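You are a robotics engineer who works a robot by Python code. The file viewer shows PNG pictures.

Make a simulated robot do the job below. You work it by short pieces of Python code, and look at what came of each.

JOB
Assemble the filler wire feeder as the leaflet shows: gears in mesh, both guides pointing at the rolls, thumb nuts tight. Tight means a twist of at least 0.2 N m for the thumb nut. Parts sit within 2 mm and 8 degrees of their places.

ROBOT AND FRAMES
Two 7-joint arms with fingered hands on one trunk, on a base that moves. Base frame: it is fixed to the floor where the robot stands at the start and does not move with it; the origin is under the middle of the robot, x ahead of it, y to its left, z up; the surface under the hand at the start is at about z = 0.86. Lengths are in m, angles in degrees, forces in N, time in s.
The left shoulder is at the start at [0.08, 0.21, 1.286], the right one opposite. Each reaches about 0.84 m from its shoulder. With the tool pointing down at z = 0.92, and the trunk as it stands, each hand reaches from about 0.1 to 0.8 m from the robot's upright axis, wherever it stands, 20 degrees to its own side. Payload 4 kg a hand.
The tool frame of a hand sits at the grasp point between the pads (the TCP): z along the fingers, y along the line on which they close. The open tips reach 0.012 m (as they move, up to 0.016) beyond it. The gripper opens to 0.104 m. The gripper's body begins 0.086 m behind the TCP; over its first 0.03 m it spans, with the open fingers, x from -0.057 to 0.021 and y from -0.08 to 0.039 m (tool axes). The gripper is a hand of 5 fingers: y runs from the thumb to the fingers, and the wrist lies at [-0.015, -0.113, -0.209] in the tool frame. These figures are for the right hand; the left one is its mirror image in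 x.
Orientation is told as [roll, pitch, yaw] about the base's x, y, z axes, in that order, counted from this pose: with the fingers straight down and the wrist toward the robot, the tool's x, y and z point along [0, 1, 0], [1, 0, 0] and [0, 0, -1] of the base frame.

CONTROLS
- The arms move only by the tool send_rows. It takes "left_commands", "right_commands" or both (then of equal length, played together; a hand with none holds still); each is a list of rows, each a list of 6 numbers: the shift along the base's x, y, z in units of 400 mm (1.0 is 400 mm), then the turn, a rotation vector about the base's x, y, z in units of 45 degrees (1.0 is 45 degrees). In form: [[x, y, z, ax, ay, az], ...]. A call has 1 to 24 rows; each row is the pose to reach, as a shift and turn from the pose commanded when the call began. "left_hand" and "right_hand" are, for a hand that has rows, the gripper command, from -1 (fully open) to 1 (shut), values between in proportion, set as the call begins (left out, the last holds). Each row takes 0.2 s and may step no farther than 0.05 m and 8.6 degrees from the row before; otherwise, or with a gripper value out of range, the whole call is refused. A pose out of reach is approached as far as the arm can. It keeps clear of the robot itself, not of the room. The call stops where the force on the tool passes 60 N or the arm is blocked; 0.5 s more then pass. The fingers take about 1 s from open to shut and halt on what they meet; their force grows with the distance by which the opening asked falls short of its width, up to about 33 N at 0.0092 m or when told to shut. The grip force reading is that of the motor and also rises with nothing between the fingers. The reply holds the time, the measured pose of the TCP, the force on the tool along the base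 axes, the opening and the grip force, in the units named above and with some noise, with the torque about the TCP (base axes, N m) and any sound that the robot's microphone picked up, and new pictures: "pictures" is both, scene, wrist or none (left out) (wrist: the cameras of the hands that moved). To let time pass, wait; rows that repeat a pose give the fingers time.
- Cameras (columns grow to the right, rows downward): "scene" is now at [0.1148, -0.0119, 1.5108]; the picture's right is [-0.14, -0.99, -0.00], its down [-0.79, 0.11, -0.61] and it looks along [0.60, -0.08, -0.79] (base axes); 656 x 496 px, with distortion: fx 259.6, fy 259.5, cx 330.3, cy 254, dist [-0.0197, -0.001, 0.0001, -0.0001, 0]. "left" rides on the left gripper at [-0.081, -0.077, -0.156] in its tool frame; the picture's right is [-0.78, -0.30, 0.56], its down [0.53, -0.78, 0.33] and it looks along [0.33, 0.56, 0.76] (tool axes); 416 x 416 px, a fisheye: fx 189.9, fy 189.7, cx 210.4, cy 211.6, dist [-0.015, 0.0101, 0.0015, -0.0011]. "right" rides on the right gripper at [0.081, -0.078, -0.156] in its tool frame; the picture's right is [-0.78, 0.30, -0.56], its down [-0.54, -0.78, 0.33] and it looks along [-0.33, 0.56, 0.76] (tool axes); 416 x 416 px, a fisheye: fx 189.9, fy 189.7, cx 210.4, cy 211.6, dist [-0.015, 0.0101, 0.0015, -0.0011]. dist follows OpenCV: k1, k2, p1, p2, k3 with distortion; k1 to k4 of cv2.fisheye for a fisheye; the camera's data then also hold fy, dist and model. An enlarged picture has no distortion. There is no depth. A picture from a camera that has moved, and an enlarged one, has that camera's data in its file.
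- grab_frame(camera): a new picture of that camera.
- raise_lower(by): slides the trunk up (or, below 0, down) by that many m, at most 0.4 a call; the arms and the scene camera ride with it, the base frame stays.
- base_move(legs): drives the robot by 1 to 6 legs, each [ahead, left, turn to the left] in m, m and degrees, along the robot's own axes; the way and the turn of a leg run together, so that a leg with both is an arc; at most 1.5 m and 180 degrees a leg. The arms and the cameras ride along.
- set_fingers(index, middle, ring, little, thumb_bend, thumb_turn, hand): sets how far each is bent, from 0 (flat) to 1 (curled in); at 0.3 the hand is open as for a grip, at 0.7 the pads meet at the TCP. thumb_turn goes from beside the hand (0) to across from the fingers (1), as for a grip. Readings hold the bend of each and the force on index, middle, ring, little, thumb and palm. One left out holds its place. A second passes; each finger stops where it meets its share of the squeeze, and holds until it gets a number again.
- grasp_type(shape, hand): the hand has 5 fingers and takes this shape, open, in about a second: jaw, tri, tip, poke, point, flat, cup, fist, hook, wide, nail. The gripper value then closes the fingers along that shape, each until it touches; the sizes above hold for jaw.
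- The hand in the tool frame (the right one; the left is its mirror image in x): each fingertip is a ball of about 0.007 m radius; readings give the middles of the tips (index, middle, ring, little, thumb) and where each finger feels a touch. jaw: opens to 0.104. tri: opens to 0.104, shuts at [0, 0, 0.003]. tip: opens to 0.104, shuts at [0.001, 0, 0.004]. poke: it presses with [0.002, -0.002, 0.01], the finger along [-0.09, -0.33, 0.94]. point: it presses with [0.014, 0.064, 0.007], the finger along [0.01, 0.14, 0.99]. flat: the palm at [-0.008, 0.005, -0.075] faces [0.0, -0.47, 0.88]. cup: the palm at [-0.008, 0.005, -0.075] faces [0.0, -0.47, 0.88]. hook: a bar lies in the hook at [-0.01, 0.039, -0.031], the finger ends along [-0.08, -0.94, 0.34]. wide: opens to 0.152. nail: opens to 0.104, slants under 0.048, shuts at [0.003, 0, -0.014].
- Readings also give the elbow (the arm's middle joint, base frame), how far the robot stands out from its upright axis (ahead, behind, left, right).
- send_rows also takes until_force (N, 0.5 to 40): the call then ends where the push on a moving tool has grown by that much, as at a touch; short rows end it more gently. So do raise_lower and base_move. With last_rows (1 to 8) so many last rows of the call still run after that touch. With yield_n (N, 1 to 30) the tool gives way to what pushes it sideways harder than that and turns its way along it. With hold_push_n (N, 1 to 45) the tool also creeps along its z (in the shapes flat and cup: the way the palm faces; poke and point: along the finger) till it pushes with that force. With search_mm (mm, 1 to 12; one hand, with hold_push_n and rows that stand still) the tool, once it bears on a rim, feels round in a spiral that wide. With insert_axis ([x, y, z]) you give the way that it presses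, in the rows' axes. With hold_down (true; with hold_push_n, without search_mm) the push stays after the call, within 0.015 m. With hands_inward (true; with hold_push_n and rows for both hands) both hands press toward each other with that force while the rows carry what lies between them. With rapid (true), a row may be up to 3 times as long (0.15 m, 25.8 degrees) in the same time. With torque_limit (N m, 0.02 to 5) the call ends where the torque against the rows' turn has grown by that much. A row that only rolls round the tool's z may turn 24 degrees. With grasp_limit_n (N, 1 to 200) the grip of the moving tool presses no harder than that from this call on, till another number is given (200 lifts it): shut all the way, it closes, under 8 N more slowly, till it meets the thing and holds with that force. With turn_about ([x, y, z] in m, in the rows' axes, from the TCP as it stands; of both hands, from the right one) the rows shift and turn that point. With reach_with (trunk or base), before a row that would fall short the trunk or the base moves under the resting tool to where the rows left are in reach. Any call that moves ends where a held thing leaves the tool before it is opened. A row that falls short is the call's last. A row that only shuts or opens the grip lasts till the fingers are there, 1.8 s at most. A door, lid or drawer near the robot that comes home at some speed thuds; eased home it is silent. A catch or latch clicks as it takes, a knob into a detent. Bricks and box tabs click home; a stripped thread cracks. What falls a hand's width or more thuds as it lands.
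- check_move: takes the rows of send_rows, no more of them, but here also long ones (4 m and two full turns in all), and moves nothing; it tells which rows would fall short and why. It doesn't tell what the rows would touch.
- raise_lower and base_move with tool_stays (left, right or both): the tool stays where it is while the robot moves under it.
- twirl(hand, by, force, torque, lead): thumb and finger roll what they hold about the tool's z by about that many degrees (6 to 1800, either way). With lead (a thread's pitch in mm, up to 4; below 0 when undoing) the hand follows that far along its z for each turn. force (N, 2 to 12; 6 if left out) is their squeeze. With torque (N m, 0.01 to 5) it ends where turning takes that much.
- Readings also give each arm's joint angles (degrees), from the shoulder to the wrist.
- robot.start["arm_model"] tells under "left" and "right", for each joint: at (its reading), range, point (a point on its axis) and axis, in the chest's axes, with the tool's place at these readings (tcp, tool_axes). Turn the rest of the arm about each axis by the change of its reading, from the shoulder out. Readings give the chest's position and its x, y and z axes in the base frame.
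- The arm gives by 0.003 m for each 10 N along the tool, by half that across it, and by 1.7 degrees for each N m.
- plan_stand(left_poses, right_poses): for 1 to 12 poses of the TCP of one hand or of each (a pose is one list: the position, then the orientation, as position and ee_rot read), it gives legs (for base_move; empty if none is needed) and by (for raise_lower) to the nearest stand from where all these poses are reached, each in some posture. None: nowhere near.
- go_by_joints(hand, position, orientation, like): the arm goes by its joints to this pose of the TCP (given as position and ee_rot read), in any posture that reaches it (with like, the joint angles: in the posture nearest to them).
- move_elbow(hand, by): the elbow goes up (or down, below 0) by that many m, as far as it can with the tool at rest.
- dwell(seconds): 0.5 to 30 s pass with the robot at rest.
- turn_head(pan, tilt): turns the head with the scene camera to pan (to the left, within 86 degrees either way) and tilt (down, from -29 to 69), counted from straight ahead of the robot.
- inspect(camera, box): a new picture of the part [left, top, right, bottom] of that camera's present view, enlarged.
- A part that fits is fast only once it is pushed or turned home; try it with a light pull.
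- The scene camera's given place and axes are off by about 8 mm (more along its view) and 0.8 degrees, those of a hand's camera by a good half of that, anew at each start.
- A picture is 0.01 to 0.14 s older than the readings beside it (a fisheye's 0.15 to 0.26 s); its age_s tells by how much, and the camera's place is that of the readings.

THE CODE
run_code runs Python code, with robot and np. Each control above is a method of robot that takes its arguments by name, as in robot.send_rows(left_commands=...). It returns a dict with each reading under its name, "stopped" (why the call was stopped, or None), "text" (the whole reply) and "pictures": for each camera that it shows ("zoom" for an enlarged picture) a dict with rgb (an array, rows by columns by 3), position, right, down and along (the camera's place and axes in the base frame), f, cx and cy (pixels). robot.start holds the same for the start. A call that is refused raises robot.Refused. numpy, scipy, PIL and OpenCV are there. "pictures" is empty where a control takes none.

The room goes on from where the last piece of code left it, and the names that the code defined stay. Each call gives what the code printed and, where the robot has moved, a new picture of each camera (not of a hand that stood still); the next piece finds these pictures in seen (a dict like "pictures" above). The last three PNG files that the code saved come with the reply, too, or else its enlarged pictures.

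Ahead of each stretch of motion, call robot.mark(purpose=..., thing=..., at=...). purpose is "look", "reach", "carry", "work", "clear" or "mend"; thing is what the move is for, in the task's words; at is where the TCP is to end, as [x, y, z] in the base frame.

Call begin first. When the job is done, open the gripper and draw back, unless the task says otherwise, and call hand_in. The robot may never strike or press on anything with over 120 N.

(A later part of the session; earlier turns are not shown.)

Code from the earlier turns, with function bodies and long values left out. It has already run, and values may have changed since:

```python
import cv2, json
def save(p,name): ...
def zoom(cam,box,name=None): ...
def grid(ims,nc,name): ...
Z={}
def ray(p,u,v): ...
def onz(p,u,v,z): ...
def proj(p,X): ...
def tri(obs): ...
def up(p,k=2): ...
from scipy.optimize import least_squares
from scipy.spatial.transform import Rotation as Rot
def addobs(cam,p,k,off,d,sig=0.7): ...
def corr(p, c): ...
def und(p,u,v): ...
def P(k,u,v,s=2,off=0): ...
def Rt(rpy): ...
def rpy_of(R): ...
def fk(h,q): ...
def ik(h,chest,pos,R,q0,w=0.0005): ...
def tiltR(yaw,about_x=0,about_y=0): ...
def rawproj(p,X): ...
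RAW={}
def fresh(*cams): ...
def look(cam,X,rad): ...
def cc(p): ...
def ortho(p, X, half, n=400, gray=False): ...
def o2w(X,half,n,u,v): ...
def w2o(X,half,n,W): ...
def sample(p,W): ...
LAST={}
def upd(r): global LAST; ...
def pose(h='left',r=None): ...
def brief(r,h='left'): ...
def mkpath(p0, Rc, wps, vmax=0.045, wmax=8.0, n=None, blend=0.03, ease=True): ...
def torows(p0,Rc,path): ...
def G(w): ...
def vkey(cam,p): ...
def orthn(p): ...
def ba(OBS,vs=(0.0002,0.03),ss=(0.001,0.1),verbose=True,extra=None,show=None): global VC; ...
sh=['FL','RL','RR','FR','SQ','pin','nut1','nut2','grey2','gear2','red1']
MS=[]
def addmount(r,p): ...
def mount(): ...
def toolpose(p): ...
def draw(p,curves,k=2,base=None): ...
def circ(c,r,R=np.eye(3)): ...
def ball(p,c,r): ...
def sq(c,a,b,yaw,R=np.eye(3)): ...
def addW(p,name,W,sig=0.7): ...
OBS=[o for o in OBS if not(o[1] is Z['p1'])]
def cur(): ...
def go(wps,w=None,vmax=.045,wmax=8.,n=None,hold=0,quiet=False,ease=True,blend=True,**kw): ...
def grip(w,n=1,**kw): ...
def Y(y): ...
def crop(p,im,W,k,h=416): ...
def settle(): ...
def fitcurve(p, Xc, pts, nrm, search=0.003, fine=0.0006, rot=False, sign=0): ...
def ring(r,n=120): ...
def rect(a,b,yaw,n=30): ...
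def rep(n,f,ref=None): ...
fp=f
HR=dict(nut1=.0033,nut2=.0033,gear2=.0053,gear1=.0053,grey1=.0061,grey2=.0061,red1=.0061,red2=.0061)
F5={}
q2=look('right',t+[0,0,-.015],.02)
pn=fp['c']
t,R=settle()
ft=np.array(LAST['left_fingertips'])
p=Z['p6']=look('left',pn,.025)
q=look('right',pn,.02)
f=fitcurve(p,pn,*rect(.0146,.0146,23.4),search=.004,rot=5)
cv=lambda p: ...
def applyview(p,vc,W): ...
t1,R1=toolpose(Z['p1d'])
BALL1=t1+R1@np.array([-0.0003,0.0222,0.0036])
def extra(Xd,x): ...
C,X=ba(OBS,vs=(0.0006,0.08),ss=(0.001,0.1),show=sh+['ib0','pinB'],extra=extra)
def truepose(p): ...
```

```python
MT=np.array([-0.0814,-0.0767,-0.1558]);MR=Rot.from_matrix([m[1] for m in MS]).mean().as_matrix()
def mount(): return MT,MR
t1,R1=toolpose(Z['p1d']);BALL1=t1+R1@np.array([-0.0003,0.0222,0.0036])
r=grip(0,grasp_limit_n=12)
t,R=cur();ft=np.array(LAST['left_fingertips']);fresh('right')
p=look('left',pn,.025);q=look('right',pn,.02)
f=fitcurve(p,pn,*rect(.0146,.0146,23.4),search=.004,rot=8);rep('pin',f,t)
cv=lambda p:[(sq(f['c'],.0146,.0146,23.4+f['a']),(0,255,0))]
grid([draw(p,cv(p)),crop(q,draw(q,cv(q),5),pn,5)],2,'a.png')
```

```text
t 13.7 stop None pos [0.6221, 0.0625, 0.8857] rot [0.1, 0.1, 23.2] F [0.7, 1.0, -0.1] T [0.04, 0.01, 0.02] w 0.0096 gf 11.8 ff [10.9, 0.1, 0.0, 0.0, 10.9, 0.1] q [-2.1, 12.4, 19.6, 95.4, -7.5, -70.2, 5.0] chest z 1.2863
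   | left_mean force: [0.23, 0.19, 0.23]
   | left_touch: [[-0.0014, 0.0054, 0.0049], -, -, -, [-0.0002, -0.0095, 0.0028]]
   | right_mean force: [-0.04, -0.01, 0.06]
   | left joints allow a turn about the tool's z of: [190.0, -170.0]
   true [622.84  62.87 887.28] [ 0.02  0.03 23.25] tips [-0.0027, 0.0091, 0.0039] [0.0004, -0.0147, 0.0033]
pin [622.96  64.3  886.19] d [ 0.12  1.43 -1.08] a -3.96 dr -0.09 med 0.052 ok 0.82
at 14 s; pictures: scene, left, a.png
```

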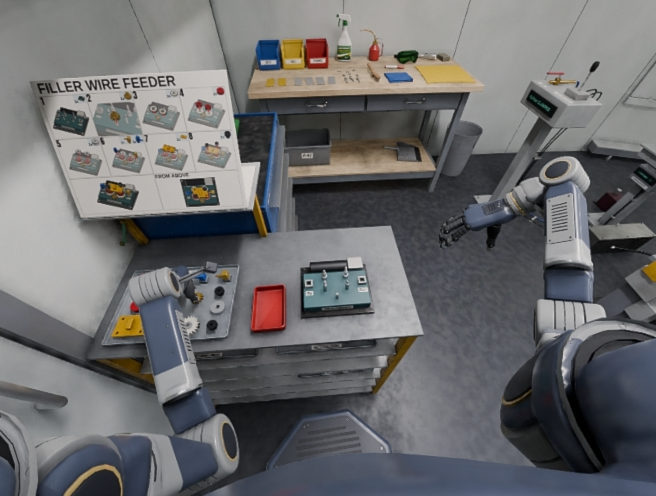

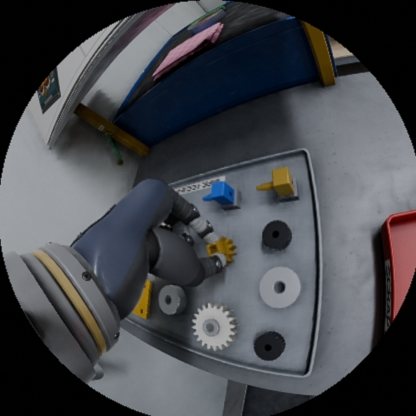

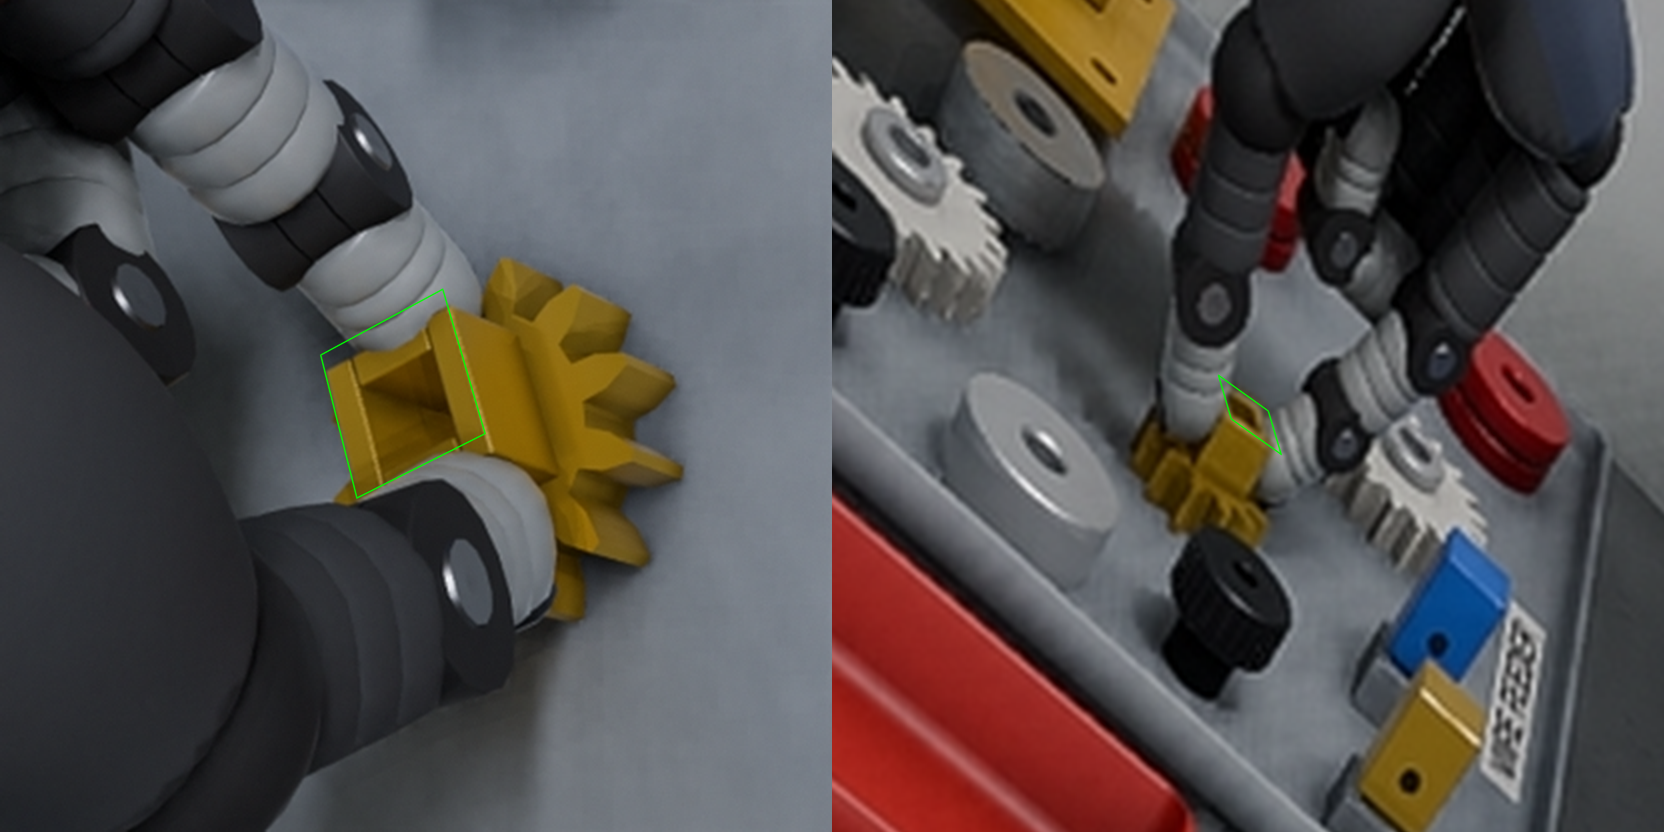

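```python
EST=[np.array([.6230,.0630,.8866]),Rt([0.05,0.07,23.25])];LOG=[]
def meas(r):
    fresh('left');a,Ra=toolpose(RAW['left']);b,Rb=pose('left',r)
    return (a+b)/2,Rot.from_matrix([Ra,Rb]).mean().as_matrix(),a,b
def fuse(r,g=.25,show=True):
    m,Rm,a,b=meas(r);e=m-EST[0];er=Rot.from_matrix(Rm@EST[1].T).as_rotvec()
    LOG.append((EST[0].copy(),a,b,np.array(r['left_contact_force'])))
    if show: print('   est',(EST[0]*1e3).round(2),rpy_of(EST[1]).round(2),'cam-est',((a-EST[0])*1e3).round(1),'read-est',((b-EST[0])*1e3).round(1),'rot',np.degrees(er).round(2))
    free=np.linalg.norm(r['left_contact_force'])<2.2
    if r['stopped'] or 'touch' in str(r['stopped']):
        F=np.array(r['left_contact_force']);EST[0]=m-F*[.00015,.00015,.0004]*(not free);EST[1]=Rm if free else EST[1]
    elif free:
        if np.linalg.norm(e)>.003: g=1;print('   (estimate reset)')
        EST[0]=EST[0]+g*e;EST[1]=Rot.from_rotvec(g*er).as_matrix()@EST[1]
def go(wps,w=None,vmax=.045,wmax=8.,n=None,hold=0,ease=True,blend=True,g=.25,**kw):
    p0,Rc=EST
    path=mkpath(p0,Rc,wps,vmax=vmax,wmax=wmax,n=n,ease=ease,blend=blend);path+=[path[-1]]*hold
    if w is not None: kw['left_hand']=G(w)
    k=0
    while k<len(path):
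        seg=path[k:k+24];r=upd(robot.send_rows(left_commands=torows(p0,Rc,seg),**kw));k+=24
        p0,Rc=seg[-1];EST[0],EST[1]=p0.copy(),Rc
        if r['stopped']: break
    brief(r);fuse(r,g)
    return r
def brief(r,h='left'):
    print('t',r['time'],'stop',r['stopped'],'pos',r[h+'_position'],'rot',r[h+'_ee_rot'],'F',r[h+'_contact_force'],'T',r[h+'_wrist_torque'],'w',r[h+'_grip_width'],'ff',[r[h+'_finger forces'][i] for i in (0,1,4)],'q',np.round(r[h+'_joint angles']).astype(int).tolist(),'cz',r['chest position'][2])
    known=('time','left_','right_','trunk travel','robot x','stands out','chest','head pan','left joints allow','right joints allow')
    for l in r['text'].split('\n'):
        if not l.startswith(known) or l.startswith(('left_touch','left_mean')): print('   |',l)
def settle(s=.5):
    r=upd(robot.dwell(seconds=s));print('   F mean',r.get('left_mean force',r['left_contact_force']),'T',r['left_wrist_torque']);fuse(r);fresh('scene','right');return EST[0].copy(),EST[1].copy()
def grip(w,n=1,**kw):
    r=upd(robot.send_rows(left_commands=[[0]*6]*n,left_hand=G(w),**kw));brief(r);fuse(r);print('   tips',r['left_fingertips'][0],r['left_fingertips'][4]);return r
GR=[EST[0].copy(),EST[1].copy()]
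H=np.array([.5483,-.3295,.955])
robot.mark(purpose='carry',thing='pinion',at=list(H-[0,0,.032]))
p0=EST[0]
go([(p0+[0,0,.05],Y(23.25)),([.60,.0,.985],Y(18)),([.55,-.30,.99],Y(2)),(H+[0,0,.02],Y(.2)),(H,Y(.2))],vmax=.04)
t,R=settle()
Z['h1']=look('left',t-[0,0,.012],.025);Z['h1w']=look('left',[.585,-.335,.915],.075);Z['h1r']=look('right',t-[0,0,.02],.03);Z['h1s']=look('scene',t-[0,0,.02],.03)
grid([up(Z['h1']),up(Z['h1w'])],2,'a.png');grid([crop(Z['h1r'],up(Z['h1r'],3),t-[0,0,.02],3),crop(Z['h1s'],up(Z['h1s'],3),t-[0,0,.02],3)],2,'b.png')
```

```text
t 17.0 stop None pos [0.5482, -0.3299, 0.9554] rot [0.0, 0.0, 0.0] F [0.2, 1.1, -1.1] T [-0.01, -0.04, 0.0] w 0.0096 ff [11.5, 0.0, 11.7] q [-41, 23, -9, 96, -24, -93, 44] cz 1.286
   | left_touch: [[-0.0007, 0.0049, 0.0042], -, -, -, [-0.0013, -0.0089, 0.0028]]
   est [ 548.3 -329.5  955. ] [0.  0.  0.2] cam-est [-0.9  0.8 -0.5] read-est [-0.1 -0.4  0.4] rot [-0.04  0.03 -0.17]
   F mean [0.15, -0.23, -0.77] T [0.01, 0.02, -0.02]
   est [ 548.18 -329.45  954.99] [-0.01  0.01  0.16] cam-est [-0.6  0.4 -0.2] read-est [ 0.1 -0.7  0.7] rot [-0.1  -0.04 -0.19]
at 17 s; pictures: scene, left, a.png, b.png
```

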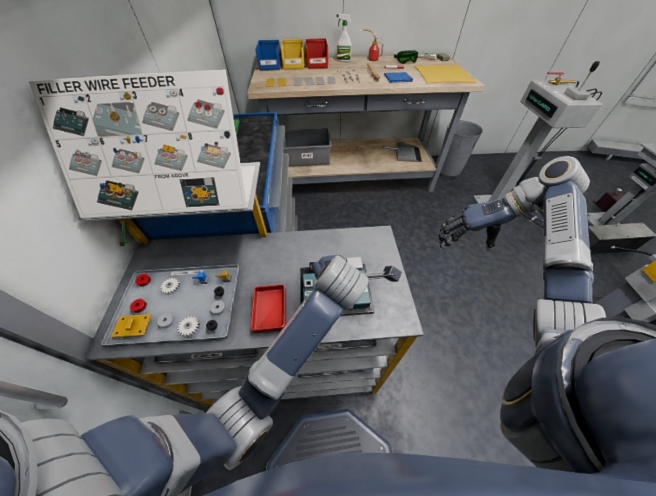

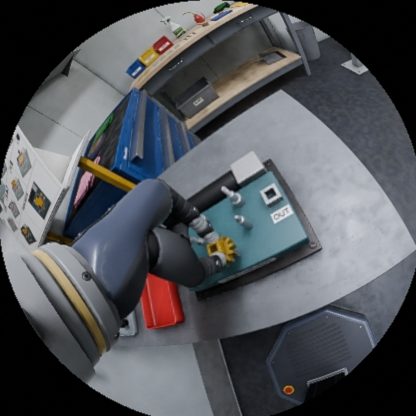

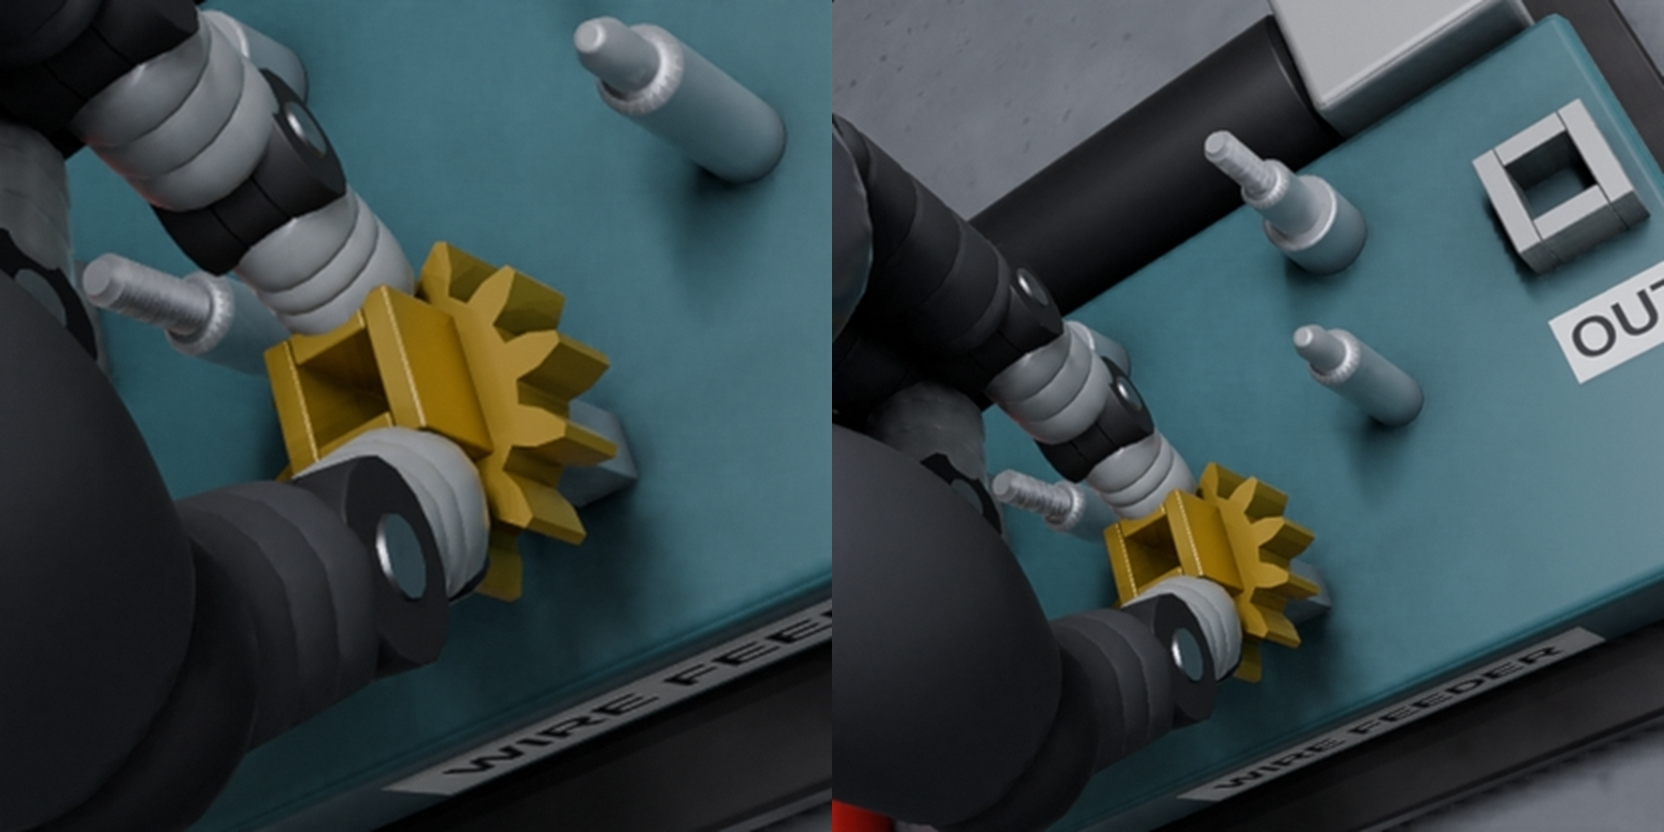

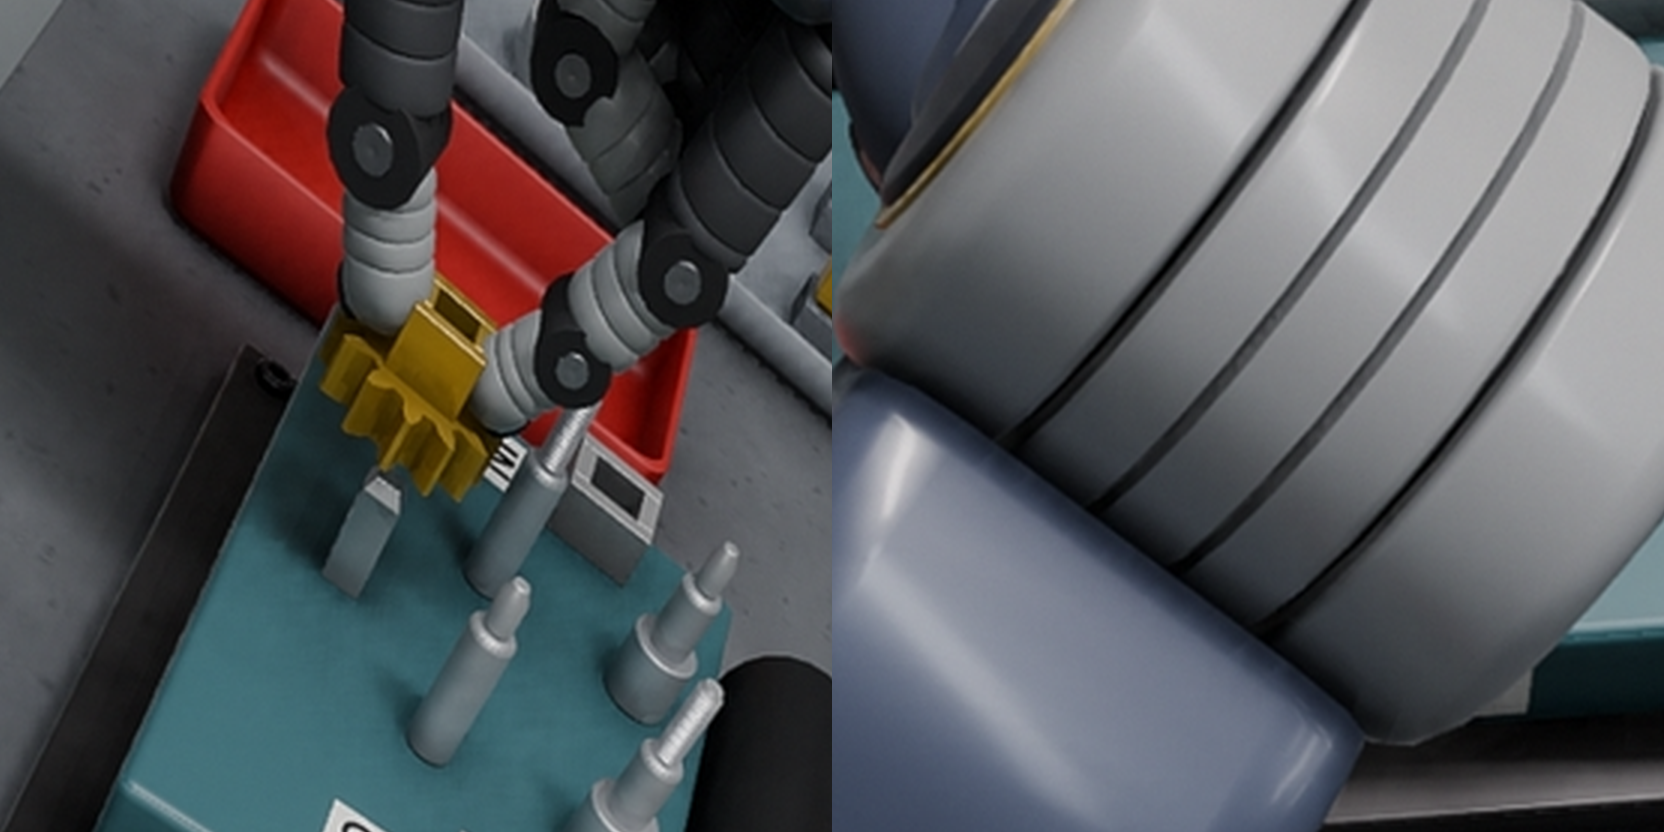

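```python
def Rz(a): return Rot.from_euler('z',a,degrees=True).as_matrix()
def seg(a,b,step=.0007,trim=.08):
    a=np.array(a,float);b=np.array(b,float);n=max(2,int(np.linalg.norm(b-a)/step));s=np.linspace(trim,1-trim,n)[:,None]
    return np.c_[a+s*(b-a),np.tile((b-a)/np.linalg.norm(b-a),(n,1))]
def poly(W,**k): return np.vstack([seg(a,b,**k) for a,b in zip(W[:-1],W[1:])])
def cring(c,r,step=.0007):
    t=np.linspace(0,2*np.pi,max(12,int(2*np.pi*r/step)),endpoint=False);return np.c_[np.asarray(c)+r*np.c_[np.cos(t),np.sin(t),0*t],-np.sin(t),np.cos(t),0*t]
def sbox(c,h,yaw=0):
    Rr=Rz(yaw)
    def f(P_):
        q=np.abs((P_-c)@Rr)-h;return np.linalg.norm(np.maximum(q,0),axis=-1)+np.minimum(q.max(-1),0)
    return f
def scyl(x,y,r,z0,z1):
    def f(P_):
        q=np.stack([np.hypot(P_[...,0]-x,P_[...,1]-y)-r,np.abs(P_[...,2]-(z0+z1)/2)-(z1-z0)/2],-1);return np.linalg.norm(np.maximum(q,0),axis=-1)+np.minimum(q.max(-1),0)
    return f
def scap(a,b,ra,rb):
    def f(P_):
        s=np.clip((P_-a)@(b-a)/((b-a)@(b-a)),0,1);return np.linalg.norm(P_-a-s[...,None]*(b-a),axis=-1)-(ra+s*(rb-ra))
    return f
class Model:
    def __init__(s,E,solids=(),cyls=()): s.E=np.vstack(E);s.solids=list(solids);s.cyls=list(cyls)
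    def edges(s,cl):
        E=[s.E]
        for x,y,r,z0,z1 in s.cyls:
            d=cl[:2]-[x,y];D=np.linalg.norm(d)
            if D<1.3*r: continue
            a=np.arctan2(d[1],d[0]);b=np.arccos(r/D)
            for g in (a+b,a-b): E.append(seg([x+r*np.cos(g),y+r*np.sin(g),z0],[x+r*np.cos(g),y+r*np.sin(g),z1]))
        return np.vstack(E)
    def sdf(s,P_): return np.min([f(P_) for f in s.solids],0) if s.solids else np.ones(P_.shape[:-1])
def handocc(t,R,ft=None):
    ft=np.array(ft if ft is not None else LAST['left_fingertips']);W=lambda v:t+R@np.array(v)
    fs=[scap(W(ft[4]),W(ft[4]+[0,-.012,-.025]),.009,.0125),scap(W(ft[4]+[0,-.012,-.025]),W([0.0,-.04,-.07]),.0125,.021),scap(W(ft[0]),W(ft[0]+[0,.022,-.035]),.008,.0105),scap(W(ft[0]+[0,.022,-.035]),W([0,.03,-.09]),.0105,.013),scap(W([0,-.03,-.085]),W([0,.02,-.09]),.028,.025)]
    for i in (1,2,3): fs.append(scap(W(ft[i]),W([ft[i][0],max(ft[i][1],0)+.028,min(ft[i][2]-.0,-.04)]),.010,.012))
    return lambda P_: np.min([f(P_) for f in fs],0)
STEP=np.r_[np.arange(.001,.03,.001),np.arange(.03,.13,.003)]
def visible(M,T,p,occ=()):
    c,R=T;cam=cc(p)['position'];cl=R.T@(cam-c);E=M.edges(cl);d=cl-E[:,:3];d/=np.linalg.norm(d,axis=1,keepdims=True)
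    Q=E[:,None,:3]+STEP[None,:,None]*d[:,None];ok=M.sdf(Q).min(1)>-.00025
    for o in occ: ok&=o(Q@R.T+c).min(1)>0
    E=E[ok];uv=proj(cc(p),E[:,:3]@R.T+c);H_,W_=p['rgb'].shape[:2]
    return E[(uv[:,0]>4)&(uv[:,1]>4)&(uv[:,0]<W_-5)&(uv[:,1]<H_-5)]
def asocc(M,T,m=.0007): return lambda P_: M.sdf((P_-T[0])@T[1])-m
def grads(p):
    if '_g' not in p:
        im=cv2.GaussianBlur(np.sqrt(p['rgb'].astype(np.float32)*255),(0,0),.8);p['_g']=(cv2.Sobel(im,cv2.CV_32F,1,0)/8,cv2.Sobel(im,cv2.CV_32F,0,1)/8)
    return p['_g']
def bil(im,uv): return cv2.remap(im,uv[...,0].astype(np.float32),uv[...,1].astype(np.float32),cv2.INTER_LINEAR)
def mv(T,x): return (T[0]+x[:3],Rot.from_rotvec(x[3:]).as_matrix()@T[1])
def pe(q,T,E):
    W=E[:,:3]@T[1].T+T[0];uv=proj(q,W);d=proj(q,W+1e-4*E[:,3:]@T[1].T)-uv;d/=np.linalg.norm(d,axis=1,keepdims=True)+1e-12;return uv,np.c_[-d[:,1],d[:,0]]
def score(T,V):
    s=0
    for p,q,E in V:
        uv,N=pe(q,T,E);gu,gv=grads(p);s+=np.sqrt(np.linalg.norm(bil(gu,uv[None])[0]*N[:,:1]+bil(gv,uv[None])[0]*N[:,1:],axis=1)).sum()
    return s
def fit(M,T,views,occ=(),sig=(.002,3),search=(1.5,1,.6,.4,.3,.3),verbose=True):
    pr=np.r_[np.broadcast_to(sig[0],3),np.radians(np.broadcast_to(sig[1],3))];x=np.zeros(6);T0=T
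    for sm in search:
        T=mv(T0,x);D=[]
        for p in views:
            q=cc(p);E=visible(M,T,p,occ)
            if len(E)<3: continue
            uv,N=pe(q,T,E);k=q['f']/((T[0]-q['position'])@q['along'])/1e3;S=max(sm*k,1.5);s=np.linspace(-S,S,41);gu,gv=grads(p)
            U=uv[:,None]+s[None,:,None]*N[:,None];e=np.linalg.norm(bil(gu,U)*N[:,None,:1]+bil(gv,U)*N[:,None,1:],axis=-1)
            lm=np.zeros_like(e,bool);lm[:,1:-1]=(e[:,1:-1]>=e[:,:-2])&(e[:,1:-1]>=e[:,2:]);ee=np.where(lm,np.sqrt(e)*np.exp(-.5*(s/S)**2),0);j=ee.argmax(1);st=e[np.arange(len(e)),j];ok=(ee.max(1)>0)&(st>1.5)
            D.append((q,E[ok],U[np.arange(len(e)),j][ok],N[ok],np.minimum(st[ok]/6,1)**.5,max(S/4,.35),k,len(E)))
        def f(x):
            T=mv(T0,x);r=[]
            for q,E,U,N,w,sc,k,_ in D:
                e=((proj(q,E[:,:3]@T[1].T+T[0])-U)*N).sum(1)/sc;r.append(w*np.sign(e)*np.sqrt(np.log1p(e**2))*.5)
            return np.r_[np.concatenate(r),x/pr]
        s=least_squares(f,x,x_scale=pr,method='lm');x=s.x
    T=mv(T0,x);sd=np.sqrt(np.diag(np.linalg.inv(s.jac.T@s.jac)))
    if verbose:
        st=[]
        for q,E,U,N,w,sc,k,n in D:
            e=((proj(q,E[:,:3]@T[1].T+T[0])-U)*N).sum(1)/k;st.append('%d/%d %.2f'%(len(E),n,np.median(abs(e)) if len(E) else -1))
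        print('fit',(T[0]*1e3).round(2),eul(T[1]),'sd',(sd[:3]*1e3).round(2),np.degrees(sd[3:]).round(2),st)
    return T
def eul(R): return Rot.from_matrix(R).as_euler('xyz',degrees=True).round(2)
def Re(e): return Rot.from_euler('xyz',e,degrees=True).as_matrix()
def coarse(M,T,views,occ=(),rng=(.002,5),n=1500,its=4,seed=0):
    rs=np.random.RandomState(seed);pr=np.r_[np.broadcast_to(rng[0],3),np.radians(np.broadcast_to(rng[1],3))];V=[(p,cc(p),visible(M,T,p,occ)) for p in views];V=[v for v in V if len(v[2])>2]
    mu=np.zeros(6);cov=np.diag(pr**2)
    for it in range(its+3):
        xs=rs.multivariate_normal(mu,cov,n if it<2 else n//3);sc=np.array([score(mv(T,x),V) for x in xs]);el=xs[np.argsort(-sc)[:25]];mu=el[:8].mean(0) if it else el.mean(0);cov=np.cov(el.T)+np.diag((pr*.02)**2)
    return mv(T,el[0])
def show(p,items,k=2,W=None,h=416):
    im=np.ascontiguousarray(up(p,k))
    for M,T,occ,col in items:
        E=visible(M,T,p,occ)
        for u in (proj(cc(p),E[:,:3]@T[1].T+T[0])+.5)*k-.5: cv2.circle(im,tuple(np.round(u*16).astype(int)),16,col,-1,cv2.LINE_AA,4)
    return im if W is None else crop(p,im,W,k,h)
def teeth(n,ph,prof,z):
    E=[]
    for i in range(n):
        Rr=Rz(ph+360/n*i)
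        for sgn in (1,-1): E.append(poly(np.array([[r,sgn*w,z] for r,w in prof])*[1e-3,1e-3,1]@Rr.T,step=.0006,trim=.2))
    return E
PPROF=[(12,1.7),(14,1.75),(15.6,1.3),(17.3,.5)]
def pinmodel(ph=2.):
    E=[poly(sq([0,0,0],.0146,.0146,0)),poly(sq([0,0,-.012],.0146,.0146,0))]+[seg([a*.0073,b*.0073,0],[a*.0073,b*.0073,-.012]) for a in(1,-1) for b in (1,-1)]+teeth(12,ph,PPROF,-.012)
    return Model(E,[sbox([0,0,-.006],[.0073,.0073,.006]),scyl(0,0,.0118,-.022,-.012)])
oc6=[handocc(*toolpose(Z['p6']),[[0,.022,.0036],[.009,-.003,-.047],[.024,-.007,-.054],[.035,-.008,-.06],[0,-.0226,.0034]])]
for ph in (0,1,2,3):
    T=fit(pinmodel(ph),(np.array([.6235,.063,.8858]),Rz(23.5)),[Z['p6']],oc6,sig=(.002,[.1,.1,3]))
PIN=pinmodel(2.)
occ=[handocc(t,R)];Tp=coarse(PIN,(t+[-.001,.001,-.001],Re([-8,0,-4])),[Z['h1']],occ,rng=(.0012,[6,2,3]));Tp=fit(PIN,Tp,[Z['h1']],occ)
grid([show(Z['p6'],[(PIN,T,oc6,(0,255,0))]),show(Z['h1'],[(PIN,Tp,occ,(0,255,0))])],2,'a.png')
```

```text
fit [623.39  62.94 886.25] [ 0.05 -0.05 23.45] sd [0.07 0.18 0.28] [0.09 0.09 0.1 ] ['290/299 0.05']
fit [623.38  62.92 886.31] [ 0.04 -0.03 22.6 ] sd [0.07 0.18 0.29] [0.09 0.09 0.09] ['292/299 0.06']
fit [623.37  62.84 886.46] [ 0.07 -0.   21.81] sd [0.07 0.19 0.3 ] [0.09 0.09 0.1 ] ['292/301 0.07']
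fit [623.29  62.74 886.74] [ 0.    0.01 20.62] sd [0.08 0.21 0.33] [0.09 0.09 0.1 ] ['283/300 0.09']
fit [ 545.39 -329.71  956.52] [-0.05  1.79 -3.57] sd [0.21 0.2  0.42] [0.25 0.4  0.22] ['159/168 0.06']
at 17 s; pictures: a.png
```

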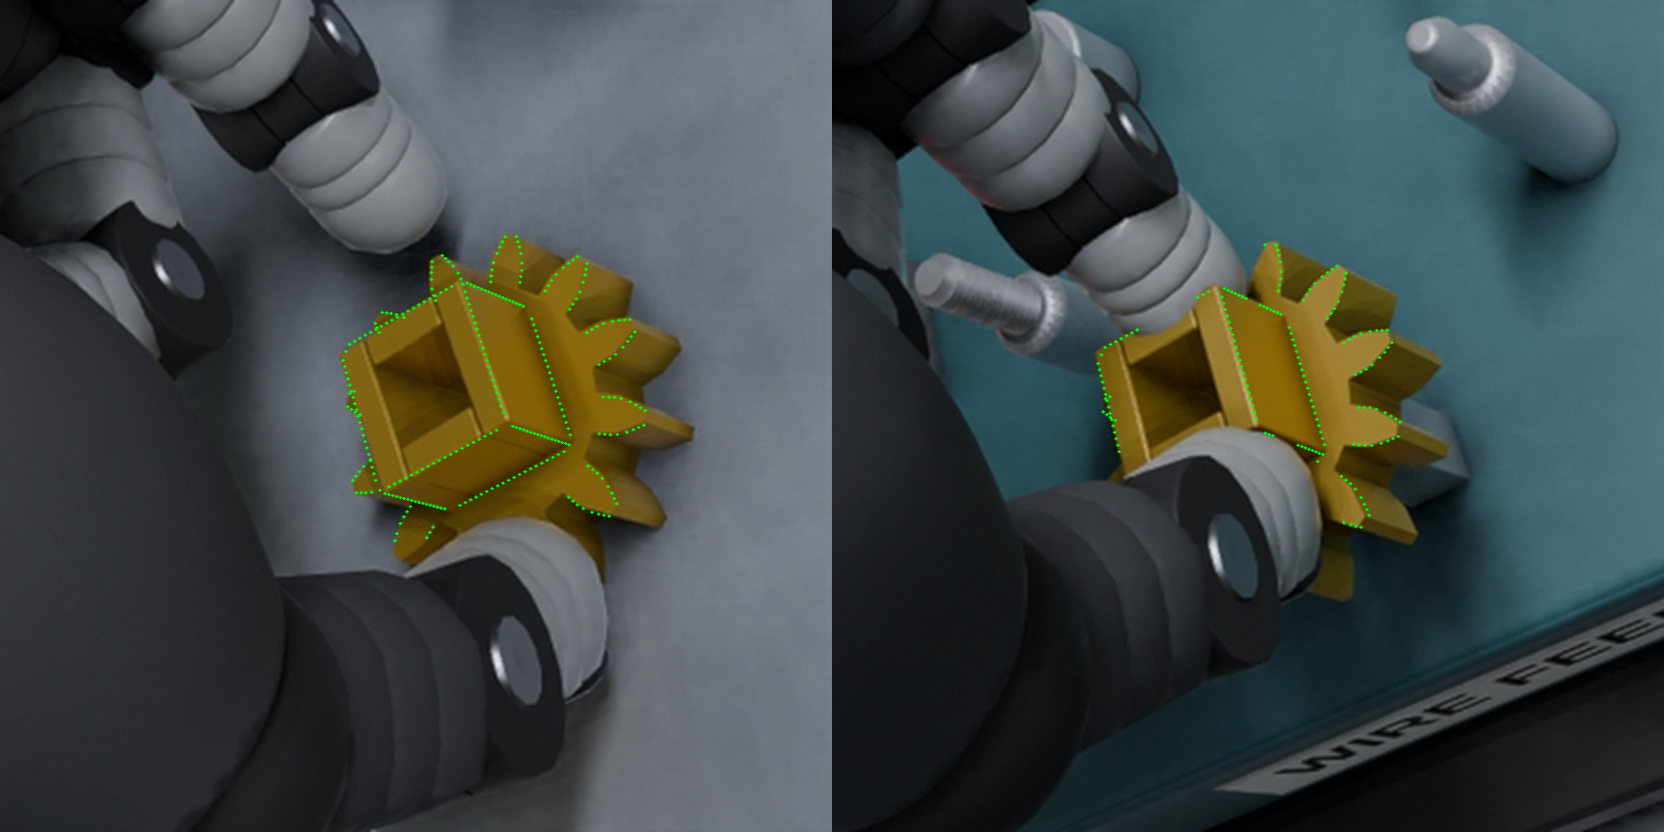

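```python
PIN=pinmodel(0.)
Fc=np.mean([X[n] for n in ('FL','FR','RL','RR')],0);Fc[2]=X['FL'][2]-.046
Pm=np.array([[-19.5,30],[-19.5,-30],[19.5,30],[19.5,-30]]);Pw=np.array([(X[n]-Fc)[:2]*1e3 for n in ('FL','FR','RL','RR')])
fy=np.degrees(np.arctan2((Pm[:,0]*Pw[:,1]-Pm[:,1]*Pw[:,0]).sum(),(Pm*Pw).sum()));TF=(Fc,Rz(fy));print(Fc,fy)
for n in X:
    if X[n][1]<-.2: print(n,((X[n]-Fc)@TF[1]*1e3).round(2))
def FW(u,v,z,T=None): T=T or TF;return T[0]+T[1]@(np.array([u,v,z])*1e-3)
Z['h1o']=look('left',FW(-12,-74,6),.03)
for k in ('b','s1','r2','rf2','h1o'):
    p=Z[k];o=[]
    for n,c,a,b in [('in',(0,74,12),21.6,21.6),('out',(0,-74,12),21.6,21.6),('inh',(0,74,12),12.6,12.6),('outh',(0,-74,12),12.6,12.6),('lin',(-26,74,0),12.5,20.5),('lout',(-26,-74,0),12.5,26),('sq',(-46,0,23),5,5)]:
        try:
            f=fitcurve(p,FW(*c),*rect(a*1e-3,b*1e-3,fy),search=.002,rot=3);print(k,n,((f['c']-Fc)@TF[1]*1e3).round(2)[:2],'a %.1f dr %.2f med %.2f ok %.2f'%(f['a'],f['dr']*1e3,f['med'],f['ok']))
        except Exception as e: pass
grid([ortho(Z['h1o'],FW(-12,-74,12),.028,600),ortho(Z['h1o'],FW(-12,-74,0),.028,600)],2,'a.png')
```

```text
[ 0.59438981 -0.33137138  0.899763  ] -3.6308581456837525
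FL [-19.47  30.11  46.  ]
RL [19.55 30.02 39.04]
RR [ 19.51 -29.9   45.99]
FR [-19.59 -30.23  39.04]
SQ [-46.18  -0.05  23.05]
iRL [10.99 84.35 11.74]
iRR [10.88 63.04 11.64]
iFR [-10.26  63.32  11.34]
iFL [-10.43  84.88  11.67]
oRL [ 10.88 -64.08  11.61]
oRR [ 10.76 -85.3   11.71]
oFR [-10.79 -85.24  11.62]
oFL [-10.45 -63.81  11.36]
lRL [-19.38  83.99   0.48]
lRR [-19.78  63.66   0.86]
lFR [-32.51  63.94   0.24]
lFL [-32.24  83.97  -0.15]
b in [-0.59 73.04] a 0.1 dr -0.10 med 0.03 ok 1.00
b out [ -0.85 -75.17] a 0.0 dr -0.11 med 0.03 ok 1.00
b inh [-0.56 73.03] a 0.2 dr 0.09 med 0.03 ok 1.00
b outh [ -0.84 -75.21] a 0.2 dr 0.07 med 0.05 ok 1.00
b lin [-26.71  72.96] a -0.1 dr -0.17 med 0.03 ok 0.77
b lout [-26.5  -75.23] a -0.3 dr 0.28 med 0.06 ok 1.00
b sq [-46.69  -1.07] a -0.2 dr 0.08 med 0.03 ok 1.00
s1 in [-0.1  73.93] a -0.1 dr -0.05 med 0.03 ok 1.00
s1 out [ -0.32 -74.43] a -0.1 dr -0.03 med 0.03 ok 1.00
s1 inh [-0.08 73.91] a 0.1 dr 0.02 med 0.03 ok 1.00
s1 outh [ -0.32 -74.43] a -0.2 dr 0.06 med 0.06 ok 1.00
s1 lin [-26.41  74.01] a 0.3 dr -0.14 med 0.03 ok 0.78
s1 lout [-26.24 -74.4 ] a -0.2 dr 0.17 med 0.06 ok 1.00
s1 sq [-46.24  -0.14] a 0.7 dr 0.08 med 0.03 ok 1.00
r2 in [ 0.13 73.21] a 0.0 dr -0.16 med 0.00 ok 1.00
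r2 out [ -0.03 -75.03] a 0.1 dr -0.14 med 0.03 ok 0.66
r2 inh [ 0.15 73.18] a 0.2 dr 0.14 med 0.03 ok 1.00
r2 outh [  0.04 -75.02] a -0.1 dr 0.11 med 0.03 ok 0.93
r2 lin [-25.26  73.16] a -0.0 dr -0.18 med 0.00 ok 0.75
numpy/_core/fromnumeric.py:3860: RuntimeWarning: Mean of empty slice.
  return _methods._mean(a, axis=axis, dtype=dtype,
numpy/_core/_methods.py:144: RuntimeWarning: invalid value encountered in scalar divide
  ret = ret.dtype.type(ret / rcount)
r2 lout [-593.76 4318.46] a -0.4 dr -4418.45 med nan ok 0.00
r2 sq [-45.97  -0.87] a 0.8 dr 0.00 med 0.00 ok 1.00
rf2 in [ 0.6  73.26] a 0.2 dr -0.09 med 0.06 ok 0.75
rf2 out [  0.38 -74.57] a 0.0 dr -0.02 med 0.03 ok 1.00
rf2 inh [ 0.57 73.36] a 0.4 dr 0.09 med 0.03 ok 0.75
rf2 outh [  0.56 -74.74] a 0.4 dr -0.10 med 0.03 ok 1.00
rf2 lin [-25.88  74.58] a 0.1 dr -0.04 med 0.03 ok 0.94
rf2 lout [-25.79 -74.11] a -0.0 dr 0.22 med 0.05 ok 1.00
rf2 sq [-46.06   0.05] a 2.7 dr -0.16 med 0.03 ok 0.75
h1o in [-1.87 71.88] a -3.0 dr 0.00 med nan ok 0.00
h1o out [  0.13 -74.05] a -0.2 dr -0.10 med 0.03 ok 1.00
h1o inh [-1.87 71.88] a -3.0 dr 0.00 med nan ok 0.00
h1o outh [  0.13 -74.02] a 0.1 dr 0.08 med 0.00 ok 1.00
h1o lin [-27.87  71.88] a -3.0 dr 0.00 med nan ok 0.00
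h1o lout [-25.85 -73.9 ] a -0.1 dr 0.07 med 0.03 ok 1.00
h1o sq [-47.87  -2.12] a -3.0 dr 0.00 med nan ok 0.00
at 17 s; pictures: a.png
```

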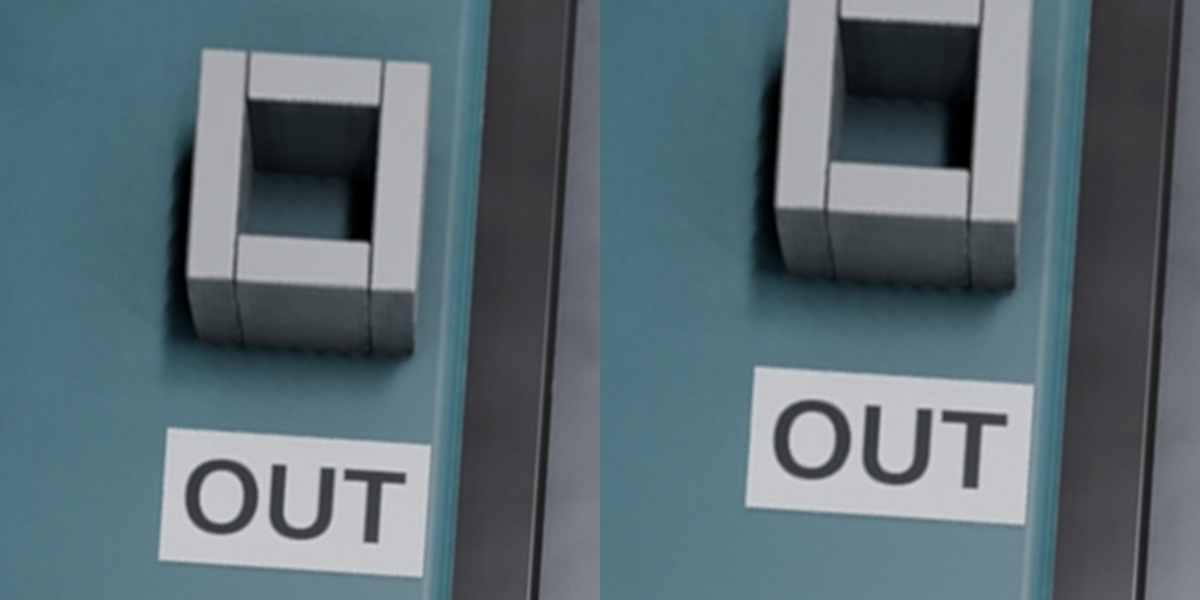

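```python
m=1e-3
POST=dict(FL=(-19.5,30),FR=(-19.5,-30),RL=(19.5,30),RR=(19.5,-30))
def feedermodel():
    E=[];S_=[];Cy=[]
    for s in (1,-1):
        c=np.array([0,74*s,12])*m;E+=[poly(sq(c,.0214,.0214,0)),poly(sq(c,.01275,.01275,0))]+[seg(c+[a*.0107,b*.0107,0],c+[a*.0107,b*.0107,-.011]) for a in(1,-1) for b in(1,-1)];S_.append(sbox(c-[0,0,.006],[.0107,.0107,.006]))
    E+=[poly(sq(np.array([-26,74,.3])*m,.0126,.020,0)),poly(sq(np.array([-26,-74,.3])*m,.0126,.026,0))]
    for n,(u,v) in POST.items():
        thr=n in('FL','RR');u*=m;v*=m
        Cy.append((u,v,.005,.002 if n[0]=='F' else .015,.030));S_.append(scyl(u,v,.005,0,.0315))
        Cy.append((u,v,.003,.033,.045 if thr else .036));S_.append(scyl(u,v,.0028,0,.0455 if thr else .037))
        if n[0]=='R': Cy.append((u,v,.008,.001,.013));S_.append(scyl(u,v,.008,0,.014))
    c=np.array([-.046,0,0]);E+=[poly(sq(c+[0,0,.023],.005,.005,0)),poly(sq(c+[0,0,.020],.008,.008,0))]+[seg(c+[a*.004,b*.004,0],c+[a*.004,b*.004,.020]) for a in(1,-1) for b in(1,-1)];S_.append(sbox(c+[0,0,.010],[.004,.004,.010]))
    return Model(E,S_,Cy)
FEED=feedermodel()
T1=fit(FEED,TF,[Z['s1']],sig=(.001,.2));T2=fit(FEED,TF,[Z['rf2']],sig=(.001,.2))
Z['h1p']=look('left',FW(0,-30,25),.035);Z['h1q']=look('left',FW(-19,30,35),.025)
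o2=occ+[asocc(PIN,Tp,.003)]
TFl=fit(FEED,TF,[Z['h1'],Z['h1o'],Z['h1p']],o2,sig=(.001,.2))
grid([show(Z['h1p'],[(FEED,TFl,o2,(255,0,0))]),show(Z['h1'],[(FEED,TFl,o2,(255,0,0))])],2,'a.png');save(show(Z['rf2'],[(FEED,T2,(),(255,0,0))],3)[400:1248,250:950],'b.png')
```

```text
fit [ 593.23 -331.4   901.29] [-0.01  0.04 -3.71] sd [0.12 0.03 0.19] [0.06 0.12 0.03] ['1221/1236 0.14']
fit [ 594.51 -332.82  900.41] [ 0.04  0.15 -3.69] sd [0.06 0.3  0.18] [0.04 0.07 0.02] ['1156/1199 0.17']
fit [ 594.6  -331.4   899.75] [ 0.03  0.05 -3.74] sd [0.05 0.02 0.1 ] [0.06 0.1  0.03] ['177/285 0.06', '387/419 0.09', '318/329 0.06']
at 17 s; pictures: a.png, b.png
```

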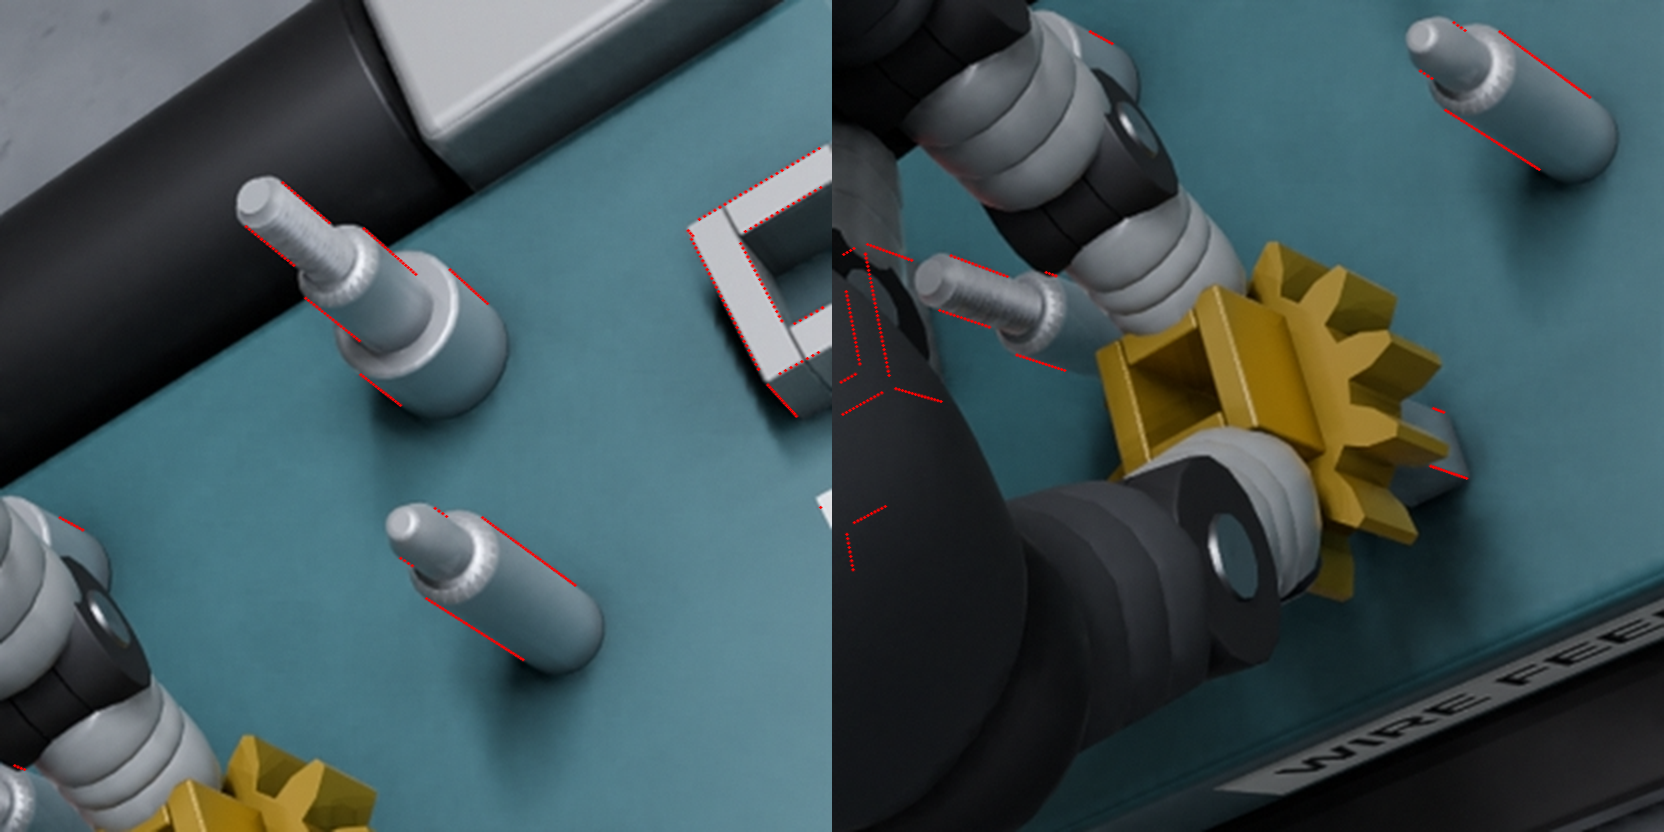

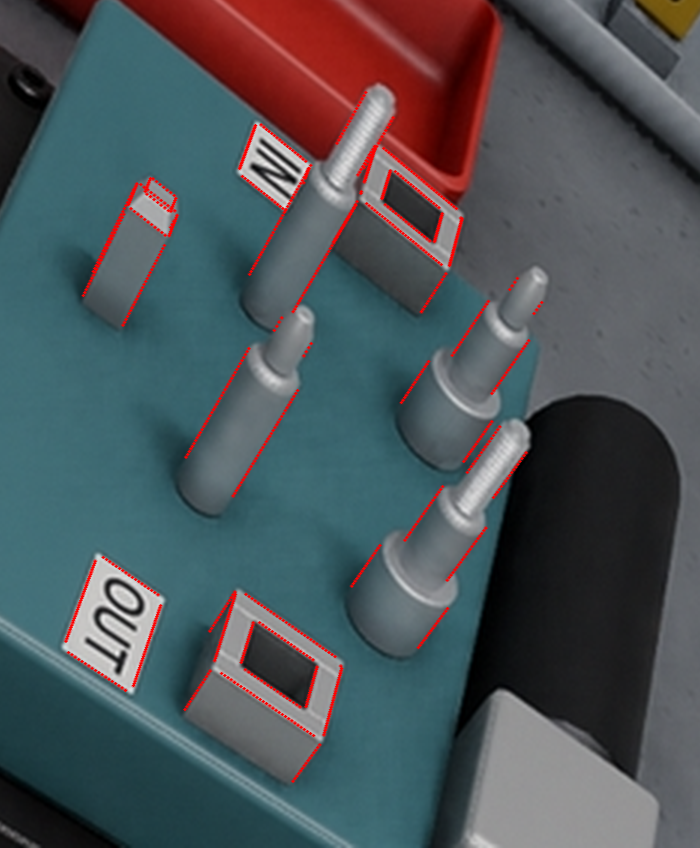

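```python
TF=(np.array([.5945,-.3314,.8998]),Rz(-3.7))
def cc(p):
    q=corr({k:v for k,v in p.items() if k in('position','right','down','along','f','cx','cy')},C[p['cam']])
    if 'fix' in p:
        Rf,tf=p['fix'];q['position']=Rf@q['position']+tf
        for k in('right','down','along'): q[k]=Rf@q[k]
    return q
def handocc(t,R,ft=None):
    ft=np.array(ft if ft is not None else LAST['left_fingertips']);W=lambda v:t+R@np.array(v)
    th2=ft[4]+[0,-.012,-.025];th3=np.array([0.003,-.022+ft[4][1]*.45,-.065])
    fs=[scap(W(ft[4]),W(th2),.009,.0125),scap(W(th2),W(th3),.0125,.023),scap(W(th3),W([0.005,-.04,-.1]),.023,.03),scap(W(ft[0]),W(ft[0]+[0,.022,-.035]),.008,.0105),scap(W(ft[0]+[0,.022,-.035]),W([0,.03,-.09]),.0105,.013),scap(W([0,-.03,-.085]),W([0,.02,-.09]),.028,.025)]
    for i in (1,2,3): fs.append(scap(W(ft[i]),W([ft[i][0],max(ft[i][1],0)+.028,min(ft[i][2]-.0,-.04)]),.010,.012))
    return lambda P_: np.min([f(P_) for f in fs],0)
def register(views,occ,sig=(.001,.15),M=None):
    for p in views: p.pop('fix',None)
    T=fit(M or FEED,TF,views,occ,sig=sig,search=(2,1.5,1,.6,.4,.3));Rf=TF[1]@T[1].T;fix=(Rf,TF[0]-Rf@T[0])
    for p in views: p['fix']=fix
    return fix
def inF(T): return ((T[0]-TF[0])@TF[1]*1e3).round(2),eul(TF[1].T@T[1])
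VL=[Z['h1'],Z['h1o'],Z['h1p']];Z['h1r2']=look('right',FW(0,-30,20),.03);VR=[Z['h1r'],Z['h1r2']]
occ=[handocc(t,R)];o2=occ+[asocc(PIN,Tp,.003)]
fixL=register(VL,o2);fixR=register(VR,o2)
Ta=fit(PIN,Tp,[Z['h1']],occ);print(inF(Ta))
Tb=fit(PIN,Ta,[Z['h1'],Z['h1r']],occ);print(inF(Tb),'bottom',inF((Tb[0]+Tb[1]@[0,0,-.022],Tb[1]))[0])
th,Rh=toolpose(Z['h1']);th=fixL[0]@th+fixL[1];Rh=fixL[0]@Rh;print('hand',th*1e3,rpy_of(Rh),'est',EST[0]*1e3,'part in tool',Rh.T@(Tb[0]-th)*1e3)
grid([show(Z['h1'],[(PIN,Tb,occ,(0,255,0))]),show(Z['h1r'],[(PIN,Tb,occ,(0,255,0)),(FEED,TF,o2,(255,0,0))],5,Tb[0]-[0,0,.02])],2,'a.png')
```

```text
fit [ 594.61 -331.4   899.76] [ 0.03  0.05 -3.75] sd [0.05 0.02 0.1 ] [0.05 0.09 0.03] ['174/219 0.06', '388/419 0.09', '318/329 0.06']
fit [ 594.92 -333.88  900.28] [ 0.08  0.1  -3.6 ] sd [0.05 0.23 0.14] [0.03 0.06 0.02] ['965/1029 0.19', '1108/1152 0.16']
fit [ 545.54 -329.61  956.23] [-0.13  2.14 -1.95] sd [0.21 0.21 0.44] [0.22 0.36 0.2 ] ['160/163 0.05']
(array([-48.98,  -1.37,  56.43]), array([-0.13,  2.14,  1.75]))
fit [ 546.25 -328.94  954.83] [-0.2   2.64 -2.2 ] sd [0.07 0.05 0.08] [0.25 0.28 0.19] ['144/151 0.07', '187/192 0.20']
(array([-48.31,  -0.66,  55.03]), array([-0.2 ,  2.64,  1.5 ])) bottom [-49.32  -0.76  33.06]
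hand [ 547.38613597 -329.06510893  954.79499044] [-0.14072087 -0.00787175  0.08420219] est [ 548.11472833 -329.49583925  955.05266864] part in tool [ 0.12306684 -1.13509253 -0.03911668]
at 17 s; pictures: a.png
```

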